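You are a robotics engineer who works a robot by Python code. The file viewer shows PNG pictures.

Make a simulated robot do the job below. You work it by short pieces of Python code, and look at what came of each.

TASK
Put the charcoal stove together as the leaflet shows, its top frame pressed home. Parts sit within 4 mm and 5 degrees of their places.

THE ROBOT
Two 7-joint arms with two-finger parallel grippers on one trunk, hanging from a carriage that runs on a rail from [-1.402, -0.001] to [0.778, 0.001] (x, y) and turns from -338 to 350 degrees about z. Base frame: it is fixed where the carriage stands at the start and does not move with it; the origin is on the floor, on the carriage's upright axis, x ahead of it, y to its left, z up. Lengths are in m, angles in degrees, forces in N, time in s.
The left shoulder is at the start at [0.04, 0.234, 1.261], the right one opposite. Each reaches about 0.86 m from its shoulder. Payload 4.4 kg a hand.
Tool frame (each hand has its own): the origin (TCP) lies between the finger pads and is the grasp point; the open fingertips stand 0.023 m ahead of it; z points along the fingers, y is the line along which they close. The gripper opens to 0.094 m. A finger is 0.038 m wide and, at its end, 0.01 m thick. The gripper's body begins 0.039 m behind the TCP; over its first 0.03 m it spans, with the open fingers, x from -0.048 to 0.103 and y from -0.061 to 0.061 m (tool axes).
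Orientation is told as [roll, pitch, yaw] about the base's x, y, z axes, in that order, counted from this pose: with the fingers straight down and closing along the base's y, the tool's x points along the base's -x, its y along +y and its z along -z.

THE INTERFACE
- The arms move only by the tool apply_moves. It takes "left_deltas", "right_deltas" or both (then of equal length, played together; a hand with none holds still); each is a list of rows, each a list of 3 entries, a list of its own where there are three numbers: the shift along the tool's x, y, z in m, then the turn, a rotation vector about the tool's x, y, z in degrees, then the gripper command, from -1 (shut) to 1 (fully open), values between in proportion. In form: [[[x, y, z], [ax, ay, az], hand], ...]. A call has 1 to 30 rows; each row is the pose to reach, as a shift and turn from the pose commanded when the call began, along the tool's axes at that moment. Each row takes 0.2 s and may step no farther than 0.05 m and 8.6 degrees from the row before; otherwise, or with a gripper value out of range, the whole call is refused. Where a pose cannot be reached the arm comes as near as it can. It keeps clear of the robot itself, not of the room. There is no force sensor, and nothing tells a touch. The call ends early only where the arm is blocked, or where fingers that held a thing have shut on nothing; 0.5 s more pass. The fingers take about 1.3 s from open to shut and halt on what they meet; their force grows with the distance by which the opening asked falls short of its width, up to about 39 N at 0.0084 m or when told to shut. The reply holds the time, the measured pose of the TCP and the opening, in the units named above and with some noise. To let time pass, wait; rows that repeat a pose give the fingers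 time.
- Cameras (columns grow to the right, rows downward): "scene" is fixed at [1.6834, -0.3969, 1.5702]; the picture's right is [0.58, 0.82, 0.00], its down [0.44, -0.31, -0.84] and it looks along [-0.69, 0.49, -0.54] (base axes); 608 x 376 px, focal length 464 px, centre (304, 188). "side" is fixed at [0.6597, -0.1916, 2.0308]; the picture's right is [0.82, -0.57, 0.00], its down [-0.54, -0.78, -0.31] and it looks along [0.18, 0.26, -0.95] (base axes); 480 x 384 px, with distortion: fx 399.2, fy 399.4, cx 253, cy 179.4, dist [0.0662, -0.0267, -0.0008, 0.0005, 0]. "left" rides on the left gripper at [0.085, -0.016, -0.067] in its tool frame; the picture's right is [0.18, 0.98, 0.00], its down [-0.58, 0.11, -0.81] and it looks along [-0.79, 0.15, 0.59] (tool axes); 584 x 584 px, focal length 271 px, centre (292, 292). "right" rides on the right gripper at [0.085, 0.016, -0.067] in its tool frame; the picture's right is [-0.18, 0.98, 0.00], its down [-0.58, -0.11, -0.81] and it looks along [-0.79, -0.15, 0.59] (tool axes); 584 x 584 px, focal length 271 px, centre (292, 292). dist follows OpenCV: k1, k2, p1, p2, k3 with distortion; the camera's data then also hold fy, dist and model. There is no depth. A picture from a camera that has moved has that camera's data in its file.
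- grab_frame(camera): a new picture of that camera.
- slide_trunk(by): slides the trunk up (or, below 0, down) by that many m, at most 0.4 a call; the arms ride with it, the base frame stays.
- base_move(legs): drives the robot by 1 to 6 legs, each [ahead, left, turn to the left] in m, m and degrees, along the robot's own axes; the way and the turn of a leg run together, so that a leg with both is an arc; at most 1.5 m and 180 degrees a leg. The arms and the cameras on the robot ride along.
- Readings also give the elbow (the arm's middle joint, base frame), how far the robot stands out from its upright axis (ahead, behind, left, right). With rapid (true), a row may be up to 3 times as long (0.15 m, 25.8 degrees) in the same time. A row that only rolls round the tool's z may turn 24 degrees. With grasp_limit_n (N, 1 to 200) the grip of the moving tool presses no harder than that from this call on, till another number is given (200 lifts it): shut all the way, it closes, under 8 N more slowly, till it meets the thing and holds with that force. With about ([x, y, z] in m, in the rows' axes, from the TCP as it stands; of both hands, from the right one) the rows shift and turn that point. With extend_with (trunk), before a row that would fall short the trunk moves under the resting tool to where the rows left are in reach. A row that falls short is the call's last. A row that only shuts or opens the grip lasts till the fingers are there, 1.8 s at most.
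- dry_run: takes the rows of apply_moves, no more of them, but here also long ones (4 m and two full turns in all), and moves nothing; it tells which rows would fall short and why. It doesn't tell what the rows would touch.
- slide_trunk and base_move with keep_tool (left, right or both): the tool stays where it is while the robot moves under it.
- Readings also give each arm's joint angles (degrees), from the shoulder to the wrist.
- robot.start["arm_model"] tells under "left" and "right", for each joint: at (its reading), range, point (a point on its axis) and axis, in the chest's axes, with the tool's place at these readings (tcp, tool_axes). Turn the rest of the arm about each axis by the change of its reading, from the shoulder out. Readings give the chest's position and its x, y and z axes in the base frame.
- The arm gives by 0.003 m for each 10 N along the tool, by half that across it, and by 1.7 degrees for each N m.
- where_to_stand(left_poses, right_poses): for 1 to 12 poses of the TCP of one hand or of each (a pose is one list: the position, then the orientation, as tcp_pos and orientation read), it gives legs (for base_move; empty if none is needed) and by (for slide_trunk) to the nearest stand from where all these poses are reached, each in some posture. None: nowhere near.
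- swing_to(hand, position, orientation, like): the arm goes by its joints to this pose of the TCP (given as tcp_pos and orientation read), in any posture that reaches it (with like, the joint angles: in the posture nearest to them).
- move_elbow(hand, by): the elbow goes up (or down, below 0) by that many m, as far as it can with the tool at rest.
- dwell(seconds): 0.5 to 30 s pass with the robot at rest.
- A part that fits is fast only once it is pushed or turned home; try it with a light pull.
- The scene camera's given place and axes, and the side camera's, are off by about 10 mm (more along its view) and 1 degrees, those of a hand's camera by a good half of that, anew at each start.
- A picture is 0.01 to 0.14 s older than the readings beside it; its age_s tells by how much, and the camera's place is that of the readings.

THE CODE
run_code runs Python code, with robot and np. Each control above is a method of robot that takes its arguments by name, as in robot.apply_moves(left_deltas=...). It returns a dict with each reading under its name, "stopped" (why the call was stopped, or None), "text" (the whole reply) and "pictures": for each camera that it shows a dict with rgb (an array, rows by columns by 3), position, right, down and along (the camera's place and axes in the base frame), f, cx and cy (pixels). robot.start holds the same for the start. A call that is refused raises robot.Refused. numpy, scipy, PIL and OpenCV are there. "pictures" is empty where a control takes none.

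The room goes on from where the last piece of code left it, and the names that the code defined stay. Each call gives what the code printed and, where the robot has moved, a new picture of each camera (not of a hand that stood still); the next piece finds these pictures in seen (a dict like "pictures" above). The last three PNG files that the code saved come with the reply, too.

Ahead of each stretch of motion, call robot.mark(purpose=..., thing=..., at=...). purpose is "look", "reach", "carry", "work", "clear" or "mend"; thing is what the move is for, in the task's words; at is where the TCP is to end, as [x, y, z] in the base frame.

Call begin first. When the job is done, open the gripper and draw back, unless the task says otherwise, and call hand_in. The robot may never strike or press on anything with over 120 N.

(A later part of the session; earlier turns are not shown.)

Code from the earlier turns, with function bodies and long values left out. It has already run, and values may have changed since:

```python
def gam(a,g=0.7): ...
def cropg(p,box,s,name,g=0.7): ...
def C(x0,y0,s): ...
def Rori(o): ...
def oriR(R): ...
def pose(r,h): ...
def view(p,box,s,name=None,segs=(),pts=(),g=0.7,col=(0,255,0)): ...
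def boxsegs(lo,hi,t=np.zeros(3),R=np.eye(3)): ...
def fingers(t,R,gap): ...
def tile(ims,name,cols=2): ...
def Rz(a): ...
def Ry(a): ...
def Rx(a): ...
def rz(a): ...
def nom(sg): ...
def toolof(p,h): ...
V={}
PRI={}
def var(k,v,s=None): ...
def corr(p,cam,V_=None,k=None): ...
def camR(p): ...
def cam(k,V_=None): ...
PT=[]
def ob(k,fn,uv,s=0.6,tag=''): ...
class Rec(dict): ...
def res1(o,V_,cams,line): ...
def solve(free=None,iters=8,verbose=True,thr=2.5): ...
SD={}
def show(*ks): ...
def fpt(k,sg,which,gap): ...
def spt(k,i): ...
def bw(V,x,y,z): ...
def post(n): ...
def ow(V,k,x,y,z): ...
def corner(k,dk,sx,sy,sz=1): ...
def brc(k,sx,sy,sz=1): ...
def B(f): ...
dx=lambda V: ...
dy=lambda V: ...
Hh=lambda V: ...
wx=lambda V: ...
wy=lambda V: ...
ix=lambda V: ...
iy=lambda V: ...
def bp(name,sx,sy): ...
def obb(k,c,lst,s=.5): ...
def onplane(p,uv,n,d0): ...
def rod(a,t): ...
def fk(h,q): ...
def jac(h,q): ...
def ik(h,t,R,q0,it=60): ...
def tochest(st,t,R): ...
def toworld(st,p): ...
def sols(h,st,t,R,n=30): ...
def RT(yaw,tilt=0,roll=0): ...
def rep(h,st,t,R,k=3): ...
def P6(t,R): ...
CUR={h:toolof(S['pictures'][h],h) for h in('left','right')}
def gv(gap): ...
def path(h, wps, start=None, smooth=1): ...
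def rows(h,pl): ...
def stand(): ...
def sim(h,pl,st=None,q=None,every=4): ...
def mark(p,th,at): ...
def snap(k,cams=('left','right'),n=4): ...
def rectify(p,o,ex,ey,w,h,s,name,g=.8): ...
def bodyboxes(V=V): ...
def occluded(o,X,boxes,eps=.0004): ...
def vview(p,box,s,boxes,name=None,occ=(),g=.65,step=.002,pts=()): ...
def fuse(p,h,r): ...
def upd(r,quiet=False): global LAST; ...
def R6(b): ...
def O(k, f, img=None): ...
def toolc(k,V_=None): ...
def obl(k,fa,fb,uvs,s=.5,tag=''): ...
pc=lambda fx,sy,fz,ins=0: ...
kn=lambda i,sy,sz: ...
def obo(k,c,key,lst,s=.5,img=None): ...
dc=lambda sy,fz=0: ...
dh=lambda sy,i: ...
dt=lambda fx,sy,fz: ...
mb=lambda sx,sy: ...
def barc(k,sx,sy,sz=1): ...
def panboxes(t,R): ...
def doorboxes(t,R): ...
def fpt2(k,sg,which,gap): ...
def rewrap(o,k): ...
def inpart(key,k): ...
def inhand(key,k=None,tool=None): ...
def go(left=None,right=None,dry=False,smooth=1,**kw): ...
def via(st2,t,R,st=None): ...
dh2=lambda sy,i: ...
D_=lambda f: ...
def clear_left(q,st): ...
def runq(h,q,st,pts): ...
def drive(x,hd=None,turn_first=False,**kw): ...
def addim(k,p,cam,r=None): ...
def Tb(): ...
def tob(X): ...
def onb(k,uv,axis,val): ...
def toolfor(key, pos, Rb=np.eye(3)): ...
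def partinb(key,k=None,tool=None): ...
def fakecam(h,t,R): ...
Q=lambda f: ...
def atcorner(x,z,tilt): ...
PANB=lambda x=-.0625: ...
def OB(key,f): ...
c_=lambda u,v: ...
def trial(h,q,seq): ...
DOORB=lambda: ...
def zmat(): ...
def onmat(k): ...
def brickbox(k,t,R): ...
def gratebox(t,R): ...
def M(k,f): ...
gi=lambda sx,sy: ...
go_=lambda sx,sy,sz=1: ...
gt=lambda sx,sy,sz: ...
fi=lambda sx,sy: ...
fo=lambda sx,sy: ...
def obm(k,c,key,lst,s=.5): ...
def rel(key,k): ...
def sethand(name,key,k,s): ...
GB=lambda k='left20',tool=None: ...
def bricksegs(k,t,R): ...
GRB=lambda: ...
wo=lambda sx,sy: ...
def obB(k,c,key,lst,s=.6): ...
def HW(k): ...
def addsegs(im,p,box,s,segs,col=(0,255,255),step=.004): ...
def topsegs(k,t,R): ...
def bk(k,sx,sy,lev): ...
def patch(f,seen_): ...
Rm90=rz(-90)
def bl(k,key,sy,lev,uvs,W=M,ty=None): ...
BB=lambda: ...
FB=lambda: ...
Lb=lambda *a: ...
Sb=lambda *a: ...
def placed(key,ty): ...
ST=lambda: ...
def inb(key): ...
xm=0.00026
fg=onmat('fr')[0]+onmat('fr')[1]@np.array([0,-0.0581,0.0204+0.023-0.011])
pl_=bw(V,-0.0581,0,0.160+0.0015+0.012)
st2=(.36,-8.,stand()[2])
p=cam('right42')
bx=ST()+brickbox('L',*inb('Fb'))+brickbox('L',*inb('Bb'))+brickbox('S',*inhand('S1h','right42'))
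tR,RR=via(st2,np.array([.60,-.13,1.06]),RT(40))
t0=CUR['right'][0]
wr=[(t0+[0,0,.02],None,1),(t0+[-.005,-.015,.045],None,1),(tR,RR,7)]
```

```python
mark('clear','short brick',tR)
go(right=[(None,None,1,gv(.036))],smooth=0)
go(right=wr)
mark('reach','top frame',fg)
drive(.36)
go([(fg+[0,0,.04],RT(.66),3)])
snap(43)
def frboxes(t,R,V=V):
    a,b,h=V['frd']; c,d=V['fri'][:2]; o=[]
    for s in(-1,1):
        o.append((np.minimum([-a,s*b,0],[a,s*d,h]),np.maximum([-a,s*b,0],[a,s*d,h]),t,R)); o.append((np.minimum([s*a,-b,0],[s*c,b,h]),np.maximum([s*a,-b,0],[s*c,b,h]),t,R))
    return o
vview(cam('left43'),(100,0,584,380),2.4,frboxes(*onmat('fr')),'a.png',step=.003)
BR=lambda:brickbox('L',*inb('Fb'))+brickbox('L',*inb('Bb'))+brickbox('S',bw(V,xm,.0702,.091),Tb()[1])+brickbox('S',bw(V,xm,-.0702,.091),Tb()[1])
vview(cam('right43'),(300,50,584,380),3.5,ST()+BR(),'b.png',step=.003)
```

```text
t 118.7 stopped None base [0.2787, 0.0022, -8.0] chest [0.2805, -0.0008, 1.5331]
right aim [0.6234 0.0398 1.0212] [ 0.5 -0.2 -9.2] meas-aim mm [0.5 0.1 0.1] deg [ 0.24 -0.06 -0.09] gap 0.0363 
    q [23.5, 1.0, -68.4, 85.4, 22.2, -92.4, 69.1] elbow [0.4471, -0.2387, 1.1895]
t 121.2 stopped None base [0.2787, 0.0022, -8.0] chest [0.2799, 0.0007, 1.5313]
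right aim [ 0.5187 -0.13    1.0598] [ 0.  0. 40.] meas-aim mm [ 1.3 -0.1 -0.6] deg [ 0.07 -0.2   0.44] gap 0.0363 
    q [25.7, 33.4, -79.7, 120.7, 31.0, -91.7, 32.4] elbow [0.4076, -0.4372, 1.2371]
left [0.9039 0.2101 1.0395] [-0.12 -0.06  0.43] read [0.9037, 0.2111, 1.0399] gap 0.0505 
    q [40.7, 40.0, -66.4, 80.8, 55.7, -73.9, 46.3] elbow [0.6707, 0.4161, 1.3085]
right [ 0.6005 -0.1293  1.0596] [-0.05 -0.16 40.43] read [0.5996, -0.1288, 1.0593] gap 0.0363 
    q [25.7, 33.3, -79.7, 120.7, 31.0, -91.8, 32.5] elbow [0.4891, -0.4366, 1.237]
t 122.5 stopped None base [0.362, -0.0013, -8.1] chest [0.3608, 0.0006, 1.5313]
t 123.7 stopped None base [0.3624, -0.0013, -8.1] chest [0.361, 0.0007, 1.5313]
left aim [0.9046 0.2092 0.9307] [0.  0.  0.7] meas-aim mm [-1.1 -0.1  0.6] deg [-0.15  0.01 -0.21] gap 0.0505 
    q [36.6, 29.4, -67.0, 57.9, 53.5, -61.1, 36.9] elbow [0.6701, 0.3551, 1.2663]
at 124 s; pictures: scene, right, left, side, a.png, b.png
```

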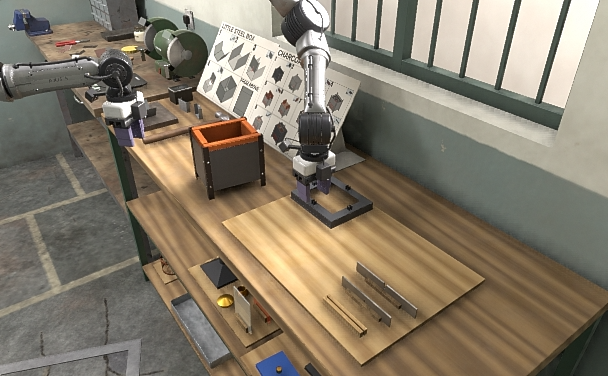

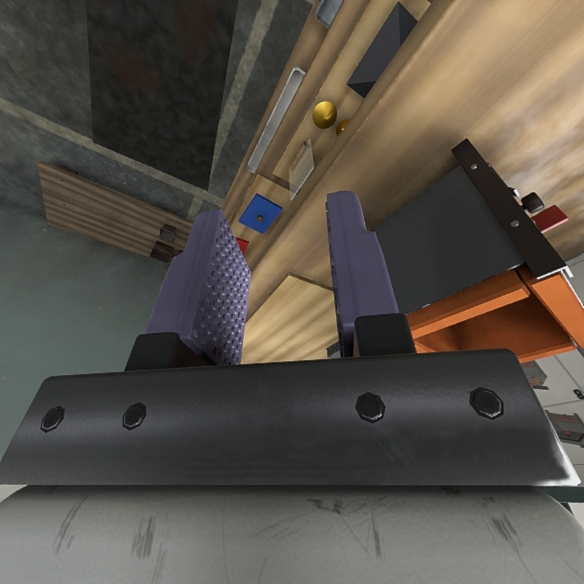

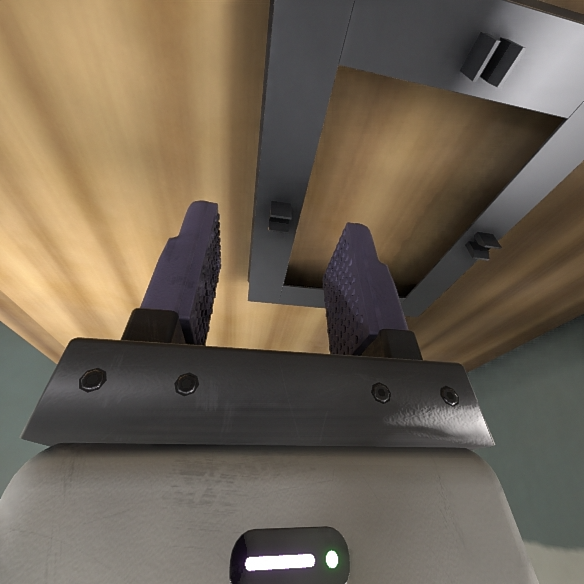

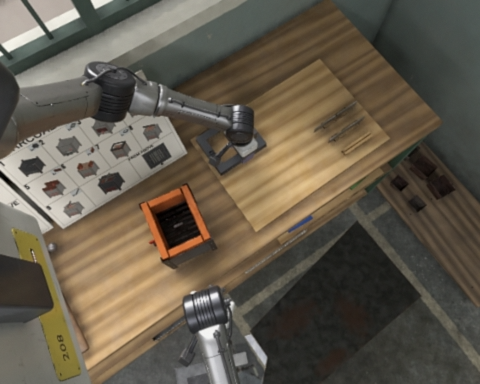

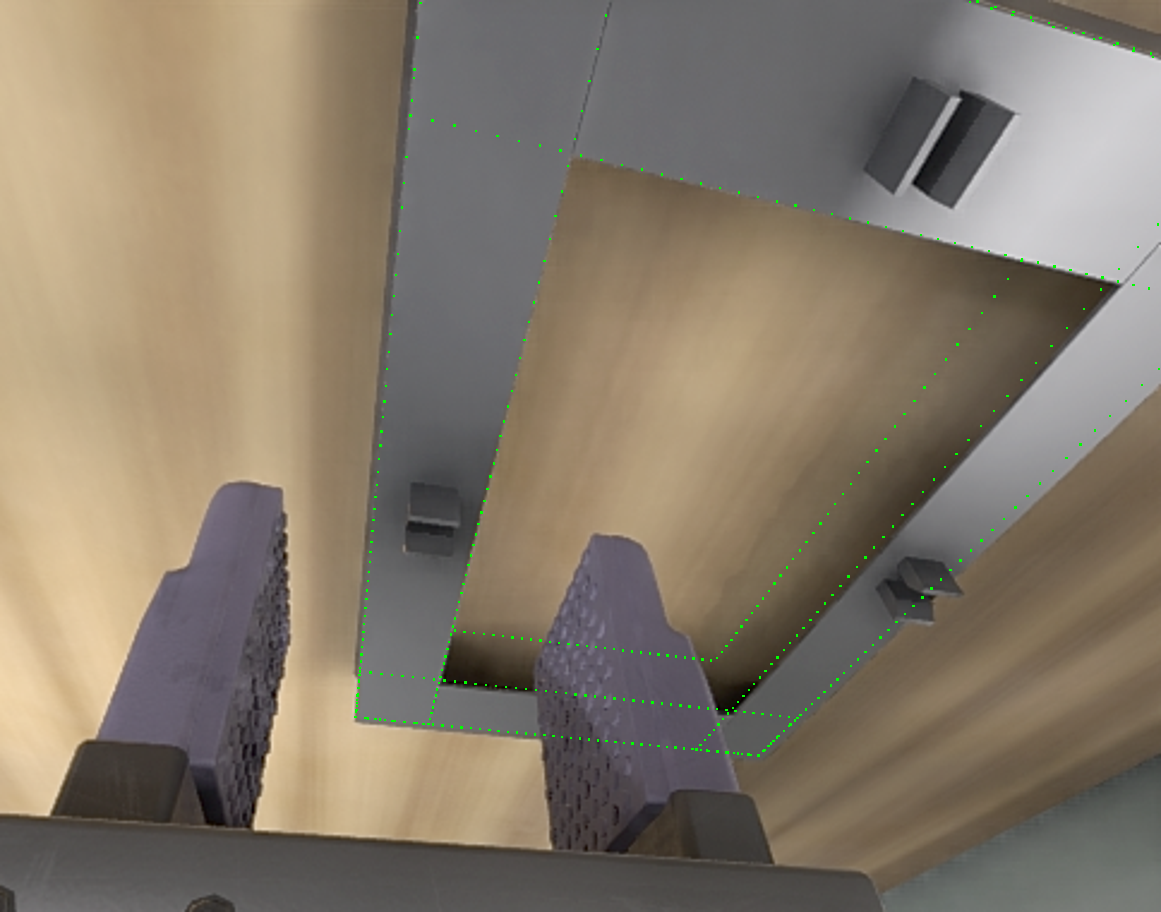

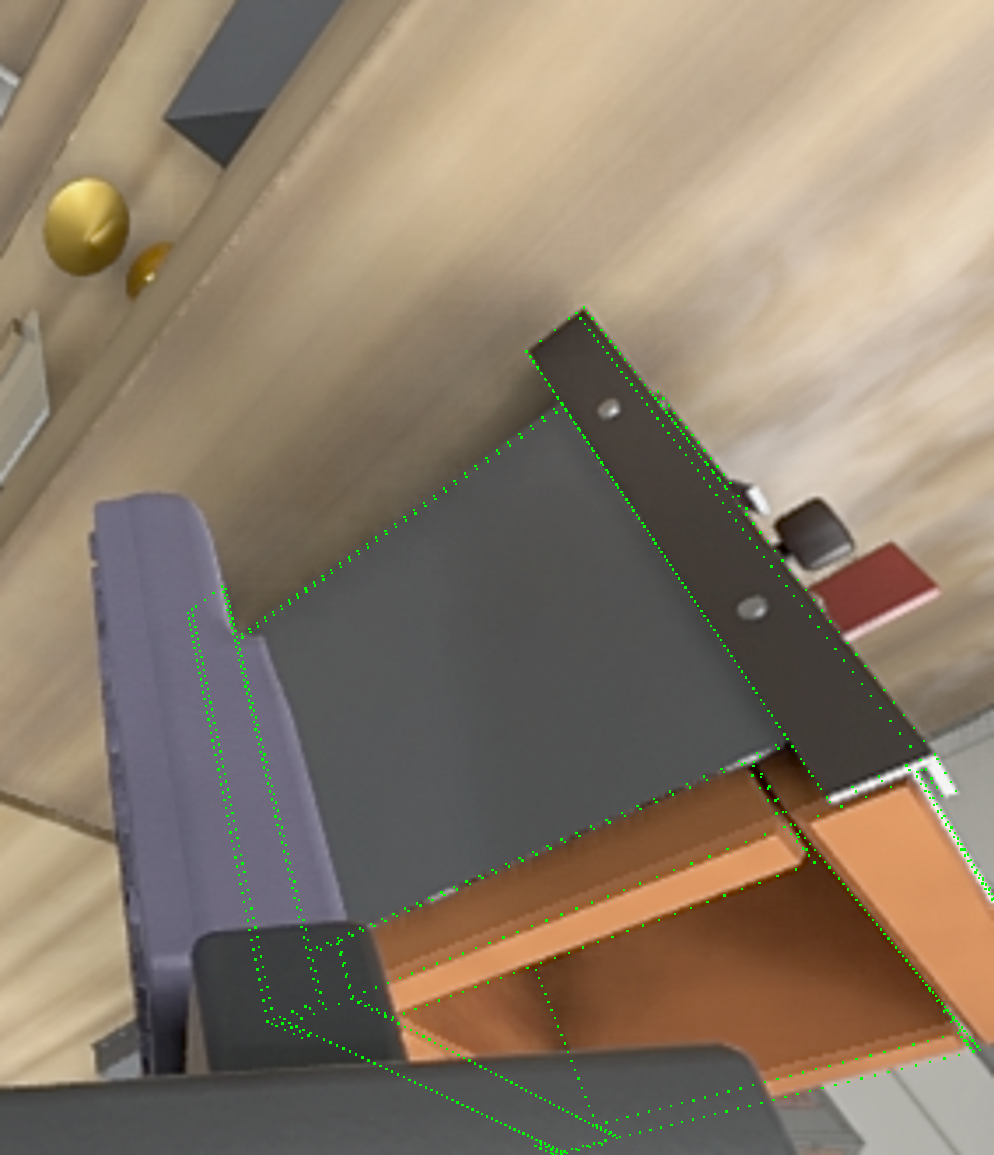

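```python
view(cam('left40'),(240,80,450,280),5.5,'a.png',g=.55)
p=cam('left43')
tile([view(p,(450,20,540,100),7,g=.55),view(p,(240,190,330,310),5,g=.55),view(p,(390,220,510,325),5,g=.55),view(p,(320,50,360,90),7,g=.55)],'b.png')
tile([view(p,(544,90,584,150),8,g=.55),view(p,(490,0,584,40),6,g=.55),view(p,(250,0,300,60),8,g=.55)],'c.png')
print(V['frd'],V['fri'],SD['frd'],SD['fri'])
```

```text
[0.0853 0.0698 0.0204] [0.062  0.0465] [0.0002 0.0002 0.0002] [0.0002 0.0001]
at 124 s; pictures: a.png, b.png, c.png
```

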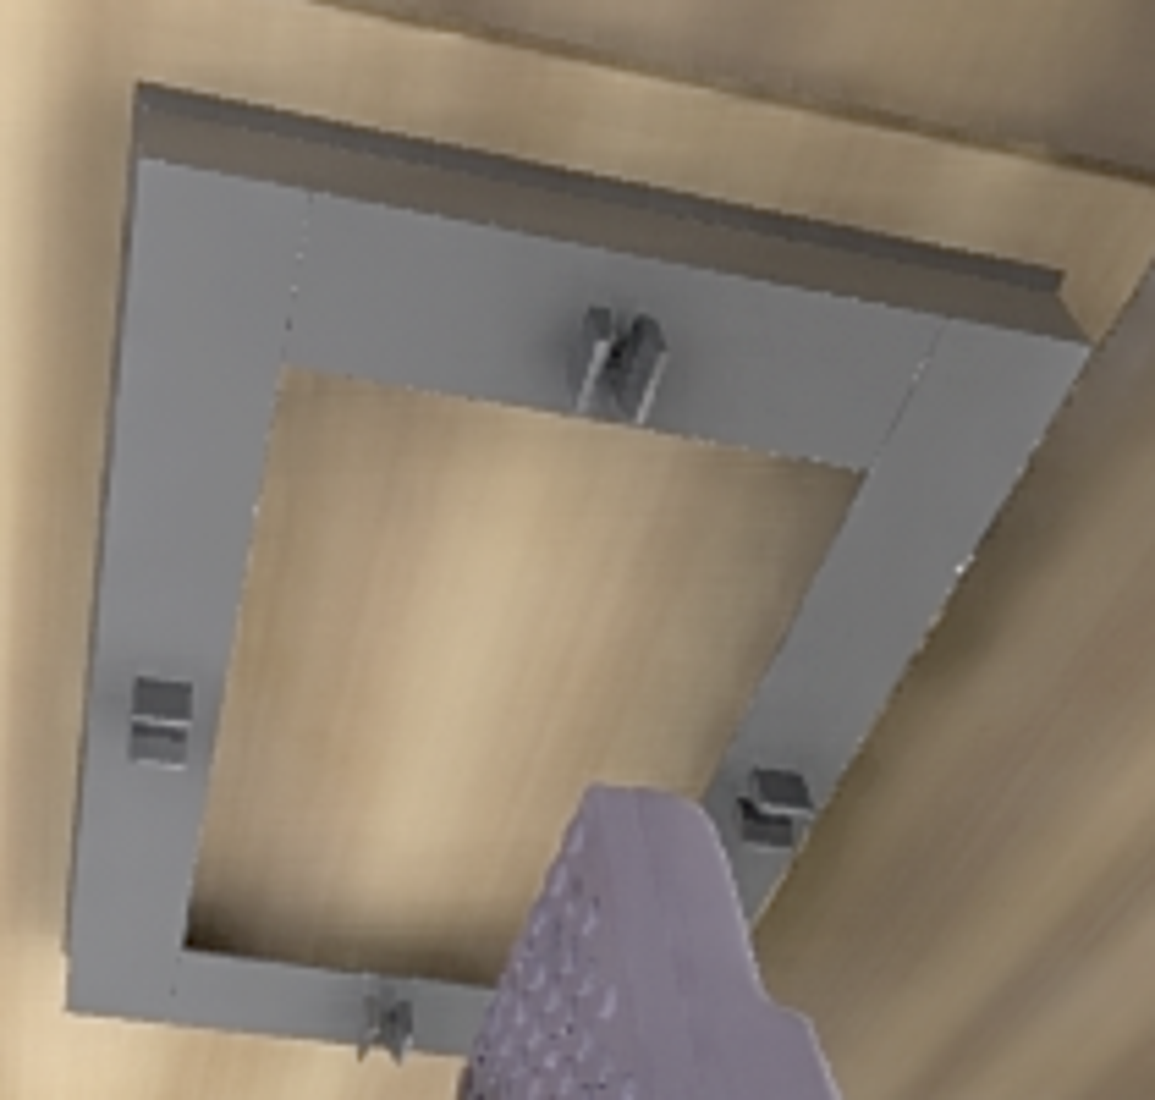

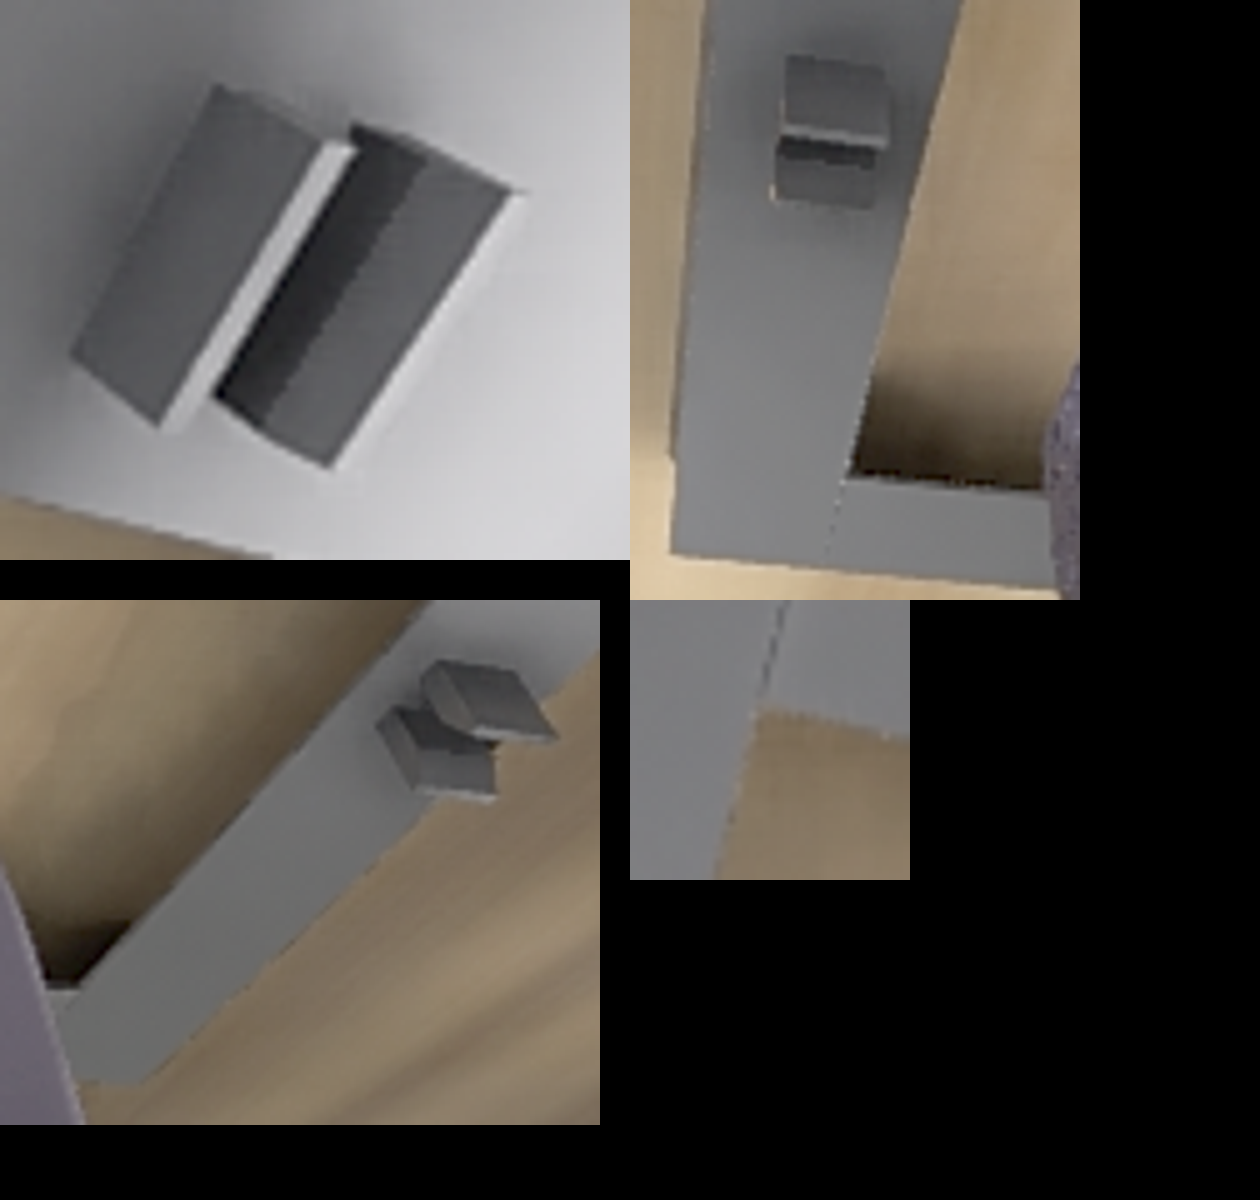

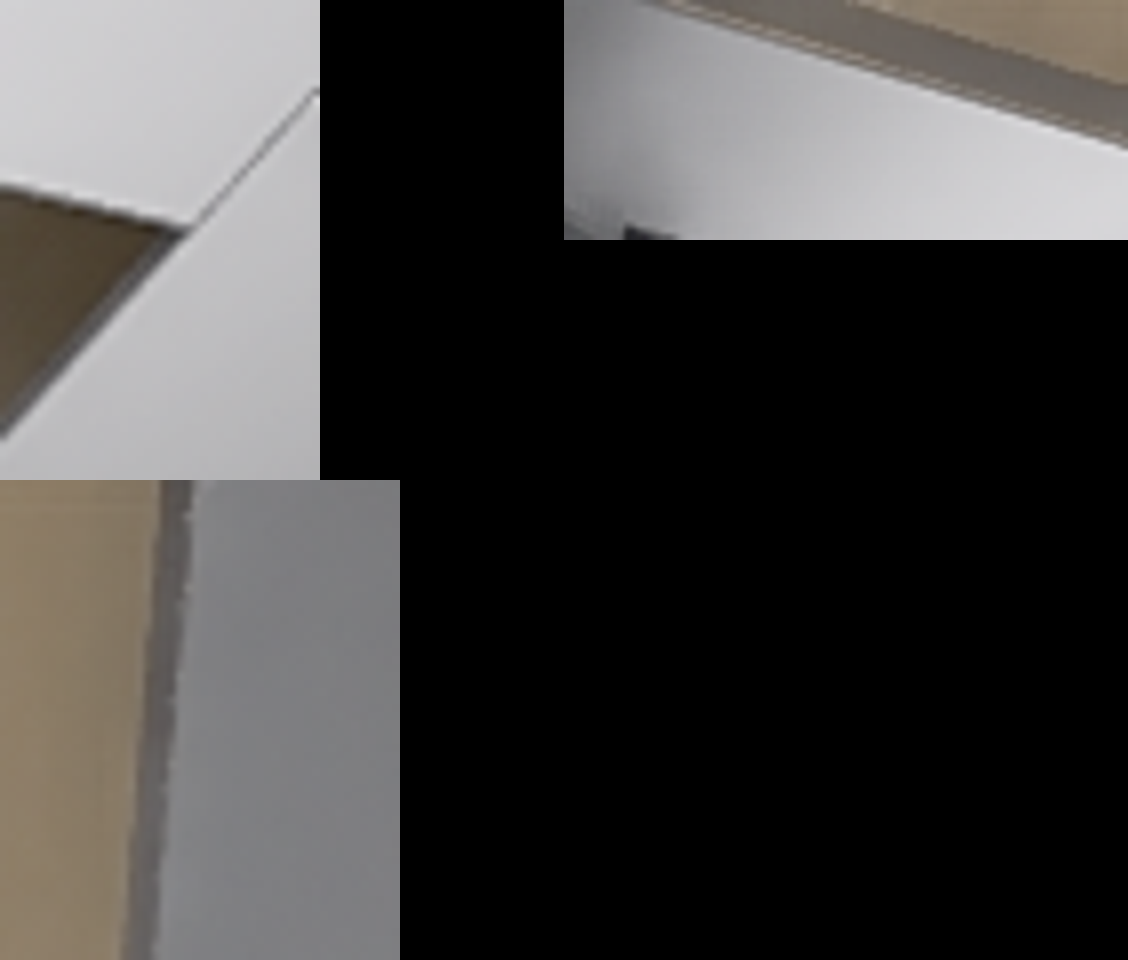

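```python
var('lug',np.array([.007,.017,.0045,.002,.01,.004,.005]),np.array([.003]*7))
var('frf',np.array([.002,.004]),np.array([.003,.003]))
def lg(side,end,s,kind):
    # side: 'x-','x+','y-','y+'; end 0 outer,1 inner; s sign across; kind: wb, wt, tt, sb, sm
    def f(V):
        L_=V['lug']; ax=0 if side[0]=='x' else 1; sg=1 if side[1]=='+' else -1
        r=sg*(V['frd'][ax]-L_[end]); a,z={'wb':(L_[2],0),'wt':(L_[2],L_[4]),'tt':(L_[5],L_[4]),'sb':(L_[3],0),'sm':(L_[3],L_[6])}[kind]
        return (r,s*a,V['frd'][2]+z) if ax==0 else (s*a,r,V['frd'][2]+z)
    return f
ffl=lambda sx,sy:(lambda V:(sx*(V['frd'][0]+V['frf'][0]),sy*(V['frd'][1]+V['frf'][0]),0.0005))
fkn=lambda sx,sy:(lambda V:(sx*V['frd'][0],sy*V['frd'][1],V['frf'][1]))
k='left40'; c=C(240,80,5.5)
obm(k,c,'fr',[(fo(-1,-1),(140,158)),(fo(-1,1),(1090,345)),(fo(1,-1),(67,1010)),(fi(-1,-1),(284,364)),(fi(-1,1),(872,472)),(fi(1,-1),(183,950)),(ffl(-1,-1),(135,82)),(ffl(-1,1),(1066,272)),(fkn(-1,1),(1056,293)),
 (lg('x-',0,-1,'wb'),(588,308)),(lg('x-',0,1,'wb'),(653,318)),(lg('x-',0,1,'wt'),(669,352)),(lg('x-',1,1,'wt'),(646,423)),(lg('x-',0,-1,'wt'),(600,340)),
 (lg('y-',0,-1,'wb'),(136,676)),(lg('y-',1,-1,'wb'),(192,682)),(lg('y+',1,-1,'wb'),(752,768)),(lg('y+',0,-1,'wb'),(802,773))])
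k='left43'
obm(k,C(450,20,7),'fr',[(lg('x-',0,-1,'wb'),(218,85)),(lg('x-',1,-1,'wb'),(70,358)),(lg('x-',0,-1,'wt'),(330,140)),(lg('x-',1,-1,'wt'),(160,428)),(lg('x-',0,-1,'tt'),(355,148)),(lg('x-',0,1,'sb'),(352,122)),(lg('x-',1,1,'sb'),(213,395)),(lg('x-',0,1,'tt'),(510,192)),(lg('x-',1,1,'tt'),(332,468)),(lg('x-',0,1,'sm'),(428,158)),(lg('x-',1,1,'sm'),(255,430))])
obm(k,C(240-126,190,5),'fr',[(lg('y-',0,-1,'wb'),(788,55)),(lg('y-',1,-1,'wb'),(883,65)),(lg('y-',0,-1,'wt'),(782,122)),(lg('y-',1,-1,'wt'),(889,133)),(fo(1,-1),(672,553)),(fi(1,-1),(846,477))])
obm(k,C(390,220-120,5),'fr',[(fi(1,1),(80,989)),(fo(1,1),(143,1083)),(lg('y+',1,-1,'wb'),(438,660)),(lg('y+',0,-1,'wt'),(557,738)),(lg('y+',1,1,'wb'),(376,726))])
obm(k,C(320-90,50-600/7,7),'fr',[(fi(-1,-1),(758,706))])
obm(k,C(544,90,8),'fr',[(fi(-1,1),(192,232))])
c=C(490-94,0,6); obl(k,M('fr',fo(-1,-1)),M('fr',fo(-1,1)),[c(660,8),c(1120,148)],.5,'e')
c=C(250,-60,8); obl(k,M('fr',fo(-1,-1)),M('fr',fo(1,-1)),[c(192,490),c(157,950)],.5,'e')
solve(free=['lug','frf','fr','frd','fri','i_left40','i_left43'],thr=3)
for n in ['lug','frf','fr','frd','fri','i_left40','i_left43']: print(n,V[n],SD[n])
print(toolc('left43')[0],CUR['left'][0])
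```

```text
rms 0.86 167
lug [0.0072 0.0171 0.005  0.0024 0.0108 0.0039 0.0062] [0.0001 0.0001 0.0001 0.0002 0.0002 0.0001 0.0003]
frf [0.002  0.0033] [0.0002 0.0008]
fr [0.9039 0.2675 0.6403] [0.0001 0.0001 0.0456]
frd [0.0852 0.0702 0.0205] [0.0001 0.0001 0.0001]
fri [0.062  0.0467] [0.0001 0.0001]
i_left40 [ 0.     -0.001   0.0003  0.0199 -0.0454  0.0386] [0.0004 0.0005 0.0005 0.0859 0.0792 0.078 ]
i_left43 [ 0.0002 -0.0018  0.0014 -0.0607 -0.0916 -0.0372] [0.0002 0.0003 0.0002 0.0767 0.0683 0.0692]
[0.9036 0.2091 0.9292] [0.9046 0.2092 0.9307]
at 124 s; pictures: none, as the robot has not moved
```

```python
CUR['left']=toolc('left43')
fg=onmat('fr')[0]+onmat('fr')[1]@np.array([0,-0.05845,0.0205+0.023-0.0115])
mark('reach','top frame',fg)
go([(fg+[0,0,.008],RT(V['fr'][2]),2),(fg,None,1),(None,None,1,-1),(None,None,1)],smooth=0)
snap(44,('left',))
vview(cam('left44'),(100,0,584,380),2.4,frboxes(*onmat('fr')),'a.png',step=.003)
```

```text
t 126.0 stopped None base [0.3624, -0.0013, -8.1] chest [0.361, 0.0006, 1.5313]
left aim [0.9046 0.209  0.8903] [0.  0.  0.6] meas-aim mm [-0.5 -0.3  1.3] deg [0.08 0.29 0.3 ] gap 0.0229 
    q [36.3, 23.4, -66.3, 44.7, 54.5, -55.9, 30.9] elbow [0.6704, 0.3177, 1.2523]
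at 126 s; pictures: scene, left, side, a.png
```

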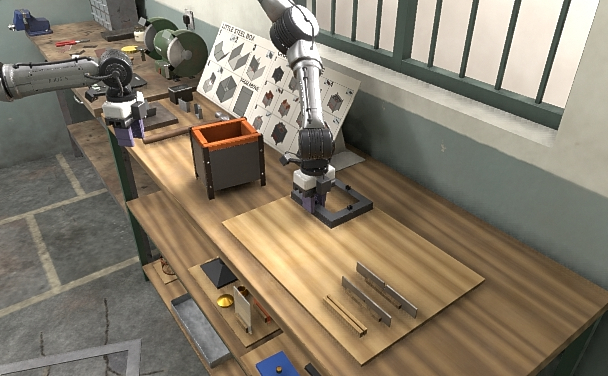

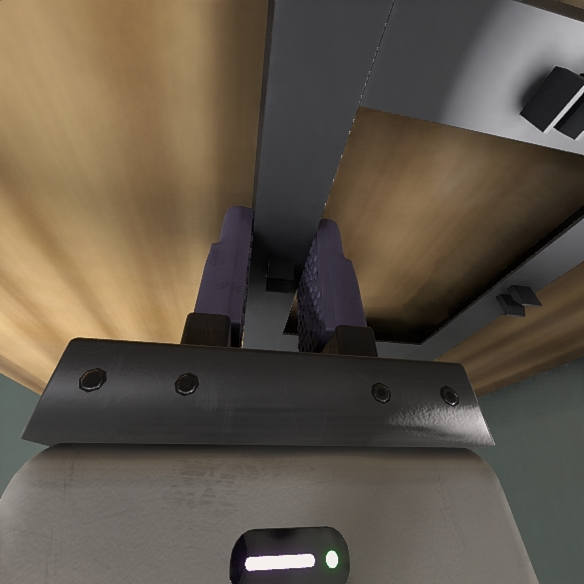

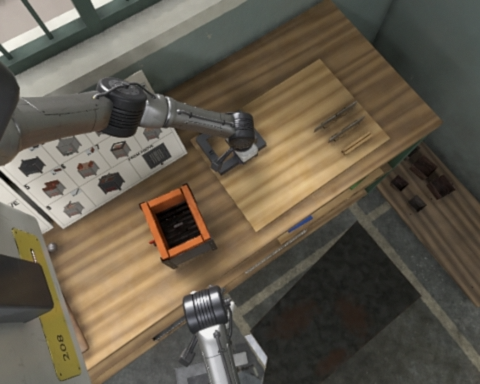

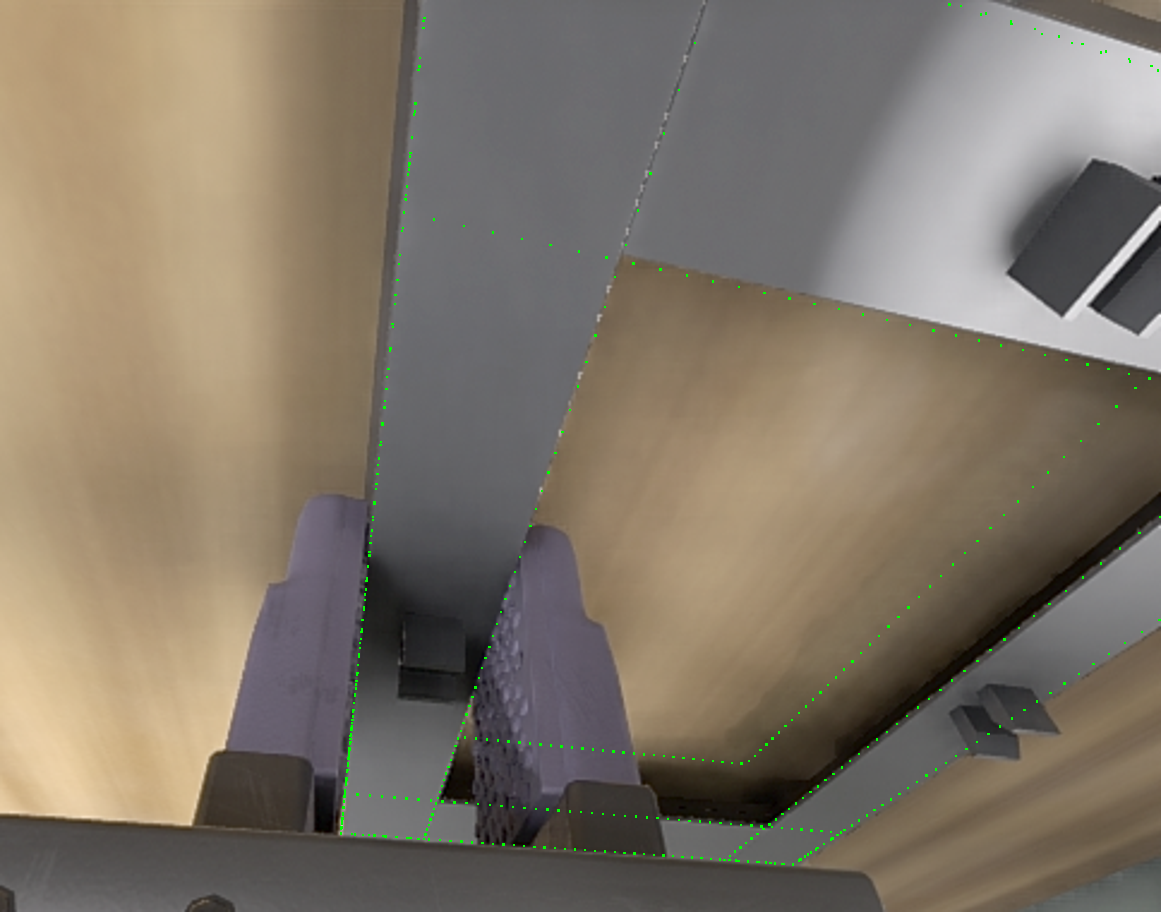

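```python
sethand('frh','fr','left44',[.002,.001,.002,3,3,1])
mark('carry','top frame',pl_)
go([(fg+[0,0,.010],None,2),(fg+[0,0,.04],None,2)],smooth=0)
snap(45,('left',))
vview(cam('left45'),(100,0,584,380),2.4,frboxes(*inhand('frh','left45')),'a.png',step=.003)
```

```text
frh [ 0.001   0.0586 -0.0333 -0.0801 -0.2895 -0.2958]
t 127.3 stopped None base [0.3624, -0.0013, -8.1] chest [0.3609, 0.0005, 1.5317]
left aim [0.9046 0.209  0.9303] [0.  0.  0.6] meas-aim mm [-0.3  0.4  1.9] deg [-0.07 -0.01  0.26] gap 0.0229 
    q [37.1, 29.6, -67.8, 58.0, 54.0, -61.1, 37.7] elbow [0.6691, 0.3564, 1.2698]
at 127 s; pictures: scene, left, side, a.png
```

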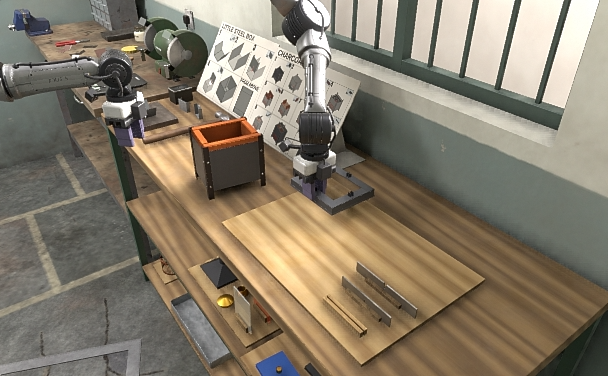

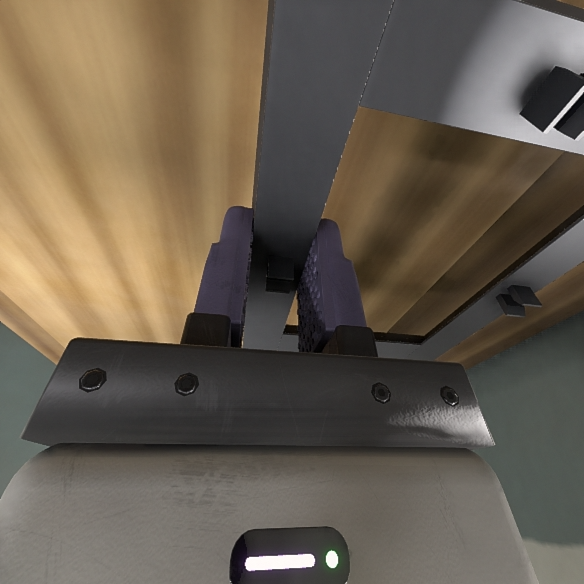

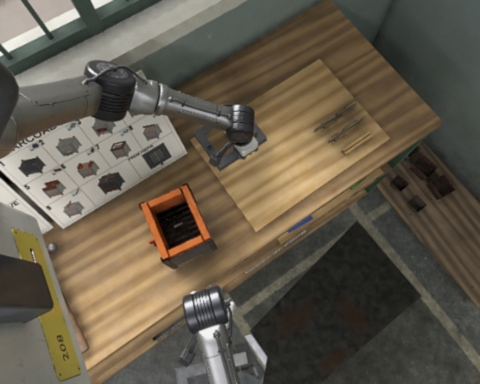

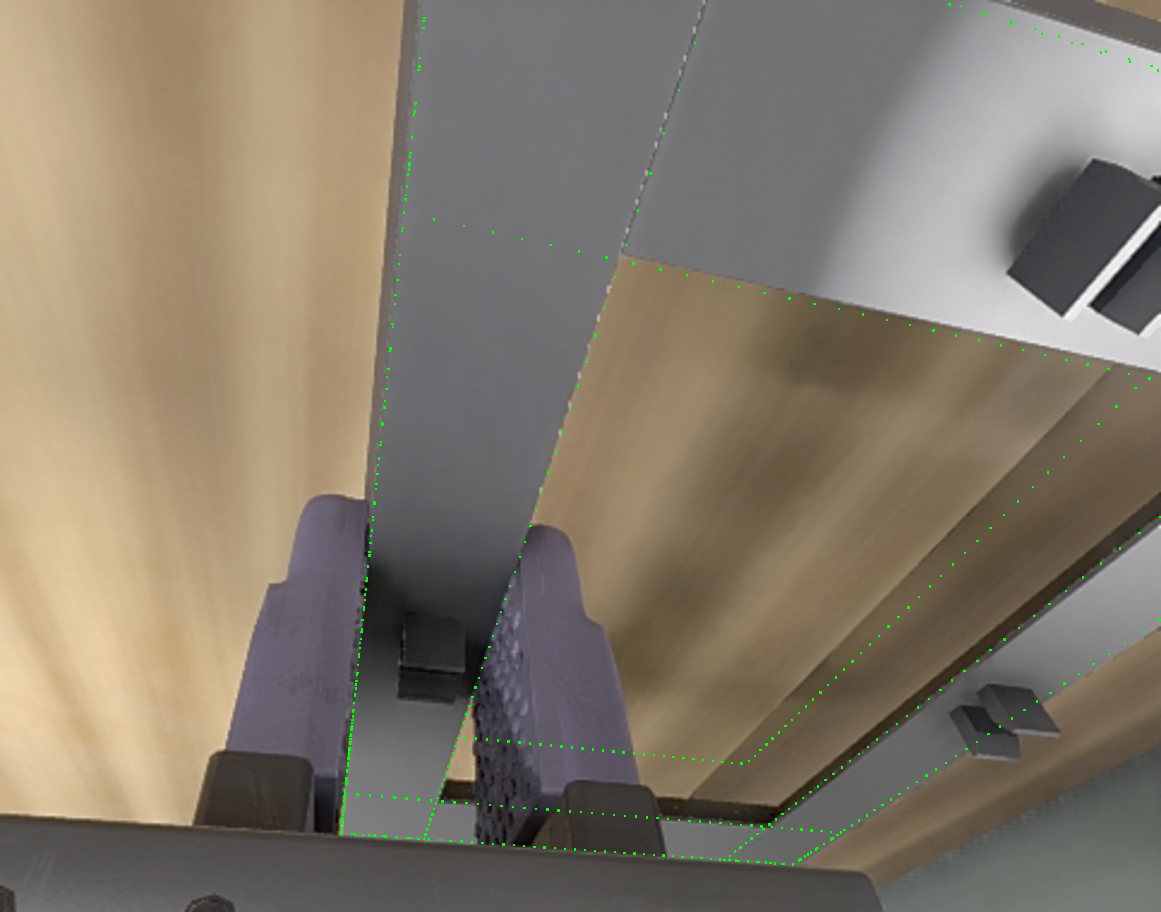

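```python
t1,R1=toolfor('frh',[0,0,.183],Rm90); print(t1,oriR(R1))
w=[(np.array([.885,.195,1.03]),RT(-12),3),(np.array([.82,.175,1.085]),RT(-36),3),(t1+[0.04,.01,.02],RT(-84),6),(t1,R1,2)]
go(w,dry=True)
p=cam('left45')
tile([view(p,(500,50,584,160),6,g=.5),view(p,(480,270,560,330),7,g=.5),view(p,(390,310,470,370),7,g=.5),view(p,(240,245,320,355),6,g=.5)],'b.png')
```

```text
[0.576  0.1189 1.0667] [  0.0816   0.2891 -98.7493]
left 15 max step 0.035 8.0
   left 3 True [0.874 0.192 1.039] [ 40.  41. -70.  87.  54. -74.  37.] [0.67 0.42 1.31]
   left 7 True [0.769 0.163 1.085] [ 40.  48. -77. 112.  50. -79.  24.] [0.65 0.46 1.33]
   left 11 True [0.633 0.133 1.087] [ 36.  47. -90. 129.  37. -84.  13.] [0.63 0.45 1.31]
   left 14 True [0.576 0.119 1.067] [ 34.  43. -98. 131.  28. -85.   3.] [0.63 0.44 1.29]
every row is in reach
at 127 s; pictures: scene, side, b.png
```

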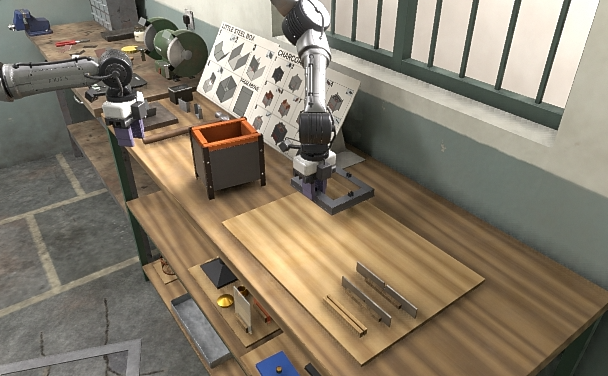

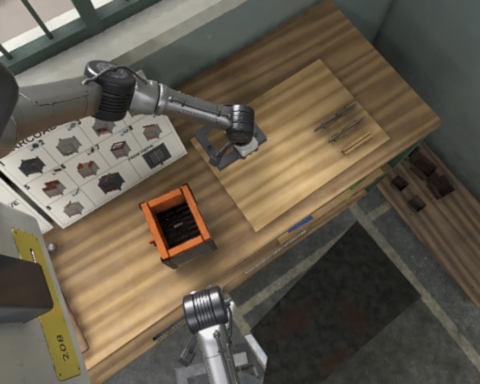

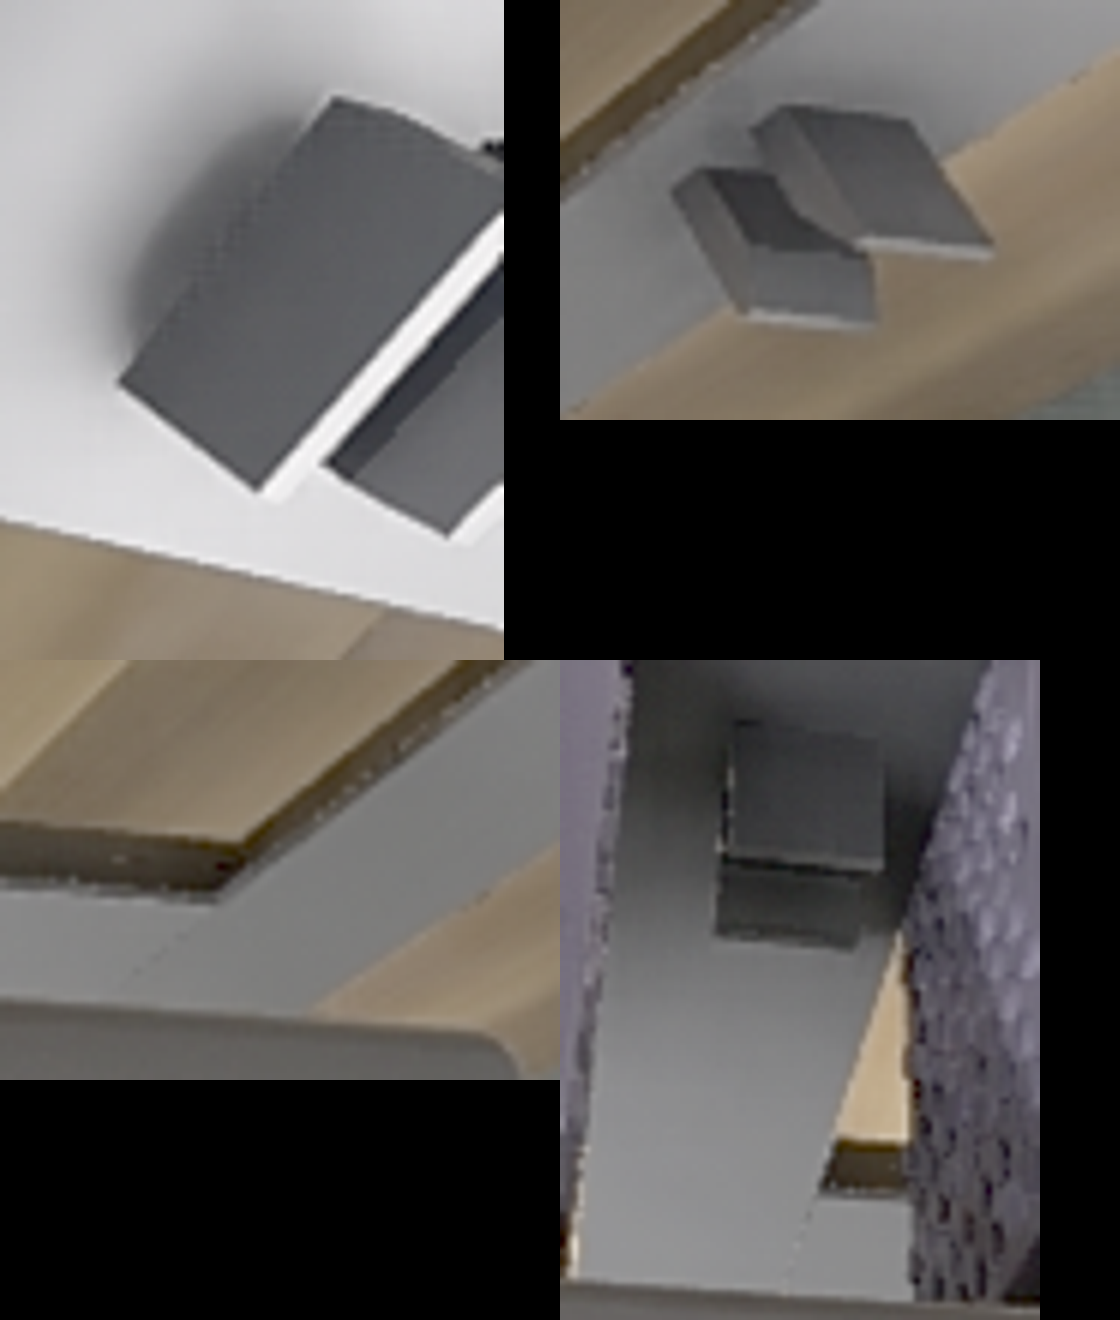

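```python
k='left45'
obo(k,C(500,50,6),'frh',[(lg('x-',0,-1,'wb'),(335,95)),(lg('x-',1,-1,'wb'),(117,382)),(lg('x-',1,-1,'wt'),(259,493)),(lg('x-',1,1,'sb'),(321,463)),(lg('x-',1,1,'tt'),(449,538))])
obo(k,C(480-80,270,7),'frh',[(lg('y+',1,-1,'wb'),(782,104)),(lg('y+',0,-1,'wb'),(910,118)),(lg('y+',0,-1,'wt'),(998,248)),(lg('y+',1,1,'wb'),(670,192)),(lg('y+',1,1,'sb'),(703,168))])
obo(k,C(390,310-660/7,7),'frh',[(fi(1,1),(215,907))])
obo(k,C(240-560/6,245-110,6),'frh',[(fi(1,-1),(816,1196)),(lg('y-',0,-1,'wb'),(733,720)),(lg('y-',1,-1,'wb'),(882,735))])
c=C(100,0,2.4); obo(k,c,'frh',[(fi(-1,-1),(622,255))])
obl(k,O('frh',fo(-1,-1),k),O('frh',fo(-1,1),k),[c(1000,3),c(1155,52)],.6,'e')
obl(k,O('frh',fo(-1,-1),k),O('frh',fo(1,-1),k),[c(419,10),c(388,350)],.6,'e')
solve(free=['frh'],thr=3); print(V['frh'],SD['frh'])
t1,R1=toolfor('frh',[0,0,.183],Rm90); print(t1,oriR(R1))
```

```text
rms 1282.38 34
  big left45 frh#0 [-273.  1117.2]
  big left45 frh#1 [-235.9 1066.8]
  big left45 frh#2 [-252.1 1042.9]
  big left45 frh#3 [-270.9 1036. ]
  big left45 frh#4 [-285.1 1015.1]
  big left45 frh#0 [-230.7  757.4]
  big left45 frh#1 [-250.1  737.8]
  big left45 frh#2 [-256.1  715.4]
  big left45 frh#3 [-214.   741.9]
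  big left45 frh#4 [-218.9  746.1]
  big left45 frh#0 [-134.2  688.3]
  big left45 frh#0 [ 19.5 923.4]
  big left45 frh#1 [  29.9 1071.7]
  big left45 frh#2 [   3.1 1037.1]
  big left45 frh#0 [ -68.9 1182.8]
  big left45 e [180.1 247.7]
  big left45 e [34.  29.1]
[ -0.1833   0.0152   0.297  106.4708  13.584    8.3072] [0.0017 0.0008 0.0016 0.7471 1.4604 0.8865]
[ 0.3736 -0.0964  1.1432] [-106.041    -4.1667  -83.7062]
at 127 s; pictures: none, as the robot has not moved
```

```python
PT[:]=[o for o in PT if o[0]!='left45']
V['frh']=PRI['frh'][0].copy()
obo(k,C(500,50,6),'frh',[(lg('x-',0,-1,'wb'),(335,95)),(lg('x-',1,-1,'wb'),(117,382)),(lg('x-',1,-1,'wt'),(259,493)),(lg('x-',1,1,'sb'),(321,463)),(lg('x-',1,1,'tt'),(449,538))],img=k)
obo(k,C(480-80,270,7),'frh',[(lg('y+',1,-1,'wb'),(782,104)),(lg('y+',0,-1,'wb'),(910,118)),(lg('y+',0,-1,'wt'),(998,248)),(lg('y+',1,1,'wb'),(670,192)),(lg('y+',1,1,'sb'),(703,168))],img=k)
obo(k,C(390,310-660/7,7),'frh',[(fi(1,1),(215,907))],img=k)
obo(k,C(240-560/6,245-110,6),'frh',[(fi(1,-1),(816,1196)),(lg('y-',0,-1,'wb'),(733,720)),(lg('y-',1,-1,'wb'),(882,735))],img=k)
c=C(100,0,2.4); obo(k,c,'frh',[(fi(-1,-1),(622,255))],img=k)
solve(free=['frh'],thr=3); print(V['frh'],SD['frh'])
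t1,R1=toolfor('frh',[0,0,.183],Rm90); print(t1,oriR(R1))
```

```text
rms 4.31 34
  big left45 frh#3 [-9.7 -7.8]
[-0.0001  0.0587 -0.0322  0.1179 -0.0858 -0.0247] [0.0001 0.0001 0.0001 0.0993 0.1005 0.0509]
[0.5759 0.1182 1.0658] [ -0.1179   0.0859 -99.021 ]
at 127 s; pictures: none, as the robot has not moved
```

```python
PT[:]=[o for o in PT if not(o[0]=='left45' and np.abs(res1(o,V,{},False)).max()>8)]
solve(free=['frh'],thr=3); print(V['frh'],SD['frh'])
t1,R1=toolfor('frh',[0,0,.175],Rm90); print(t1,oriR(R1))
assert np.linalg.norm(t1-[.576,.118,1.058])<.003
w=[(np.array([.885,.195,1.03]),RT(-12),3),(np.array([.82,.175,1.085]),RT(-36),3),(t1+[0.04,.01,.025],RT(-84),6),(t1,R1,2)]
go(w)
snap(46)
print(partinb('frh','left46'))
vview(cam('left46'),(100,0,584,380),2.4,ST()+BR(),'a.png',step=.003,occ=frboxes(*inhand('frh','left46')))
vview(cam('right46'),(300,50,584,380),3.5,ST()+BR()+frboxes(*inhand('frh','left46')),'b.png',step=.003)
```

```text
rms 0.61 32
[-0.0001  0.0587 -0.0323  0.104  -0.138  -0.0214] [0.0001 0.0001 0.0001 0.099  0.0999 0.0507]
[0.5759 0.1182 1.0578] [ -0.104    0.138  -99.0244]
t 130.7 stopped None base [0.3624, -0.0013, -8.1] chest [0.361, 0.0006, 1.5318]
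left aim [0.5759 0.1182 1.0578] [ -0.1   0.1 -99. ] meas-aim mm [ 1.2 -1.9  2.6] deg [0.23 0.45 0.14] gap 0.0229 
    q [34.1, 42.7, -97.9, 129.1, 29.3, -84.1, 2.5] elbow [0.6269, 0.4327, 1.2867]
(array([ 0.0013, -0.0015,  0.1771]), array([ -0.4758,   0.1564, -89.8642]))
at 131 s; pictures: scene, left, side, a.png, b.png
```

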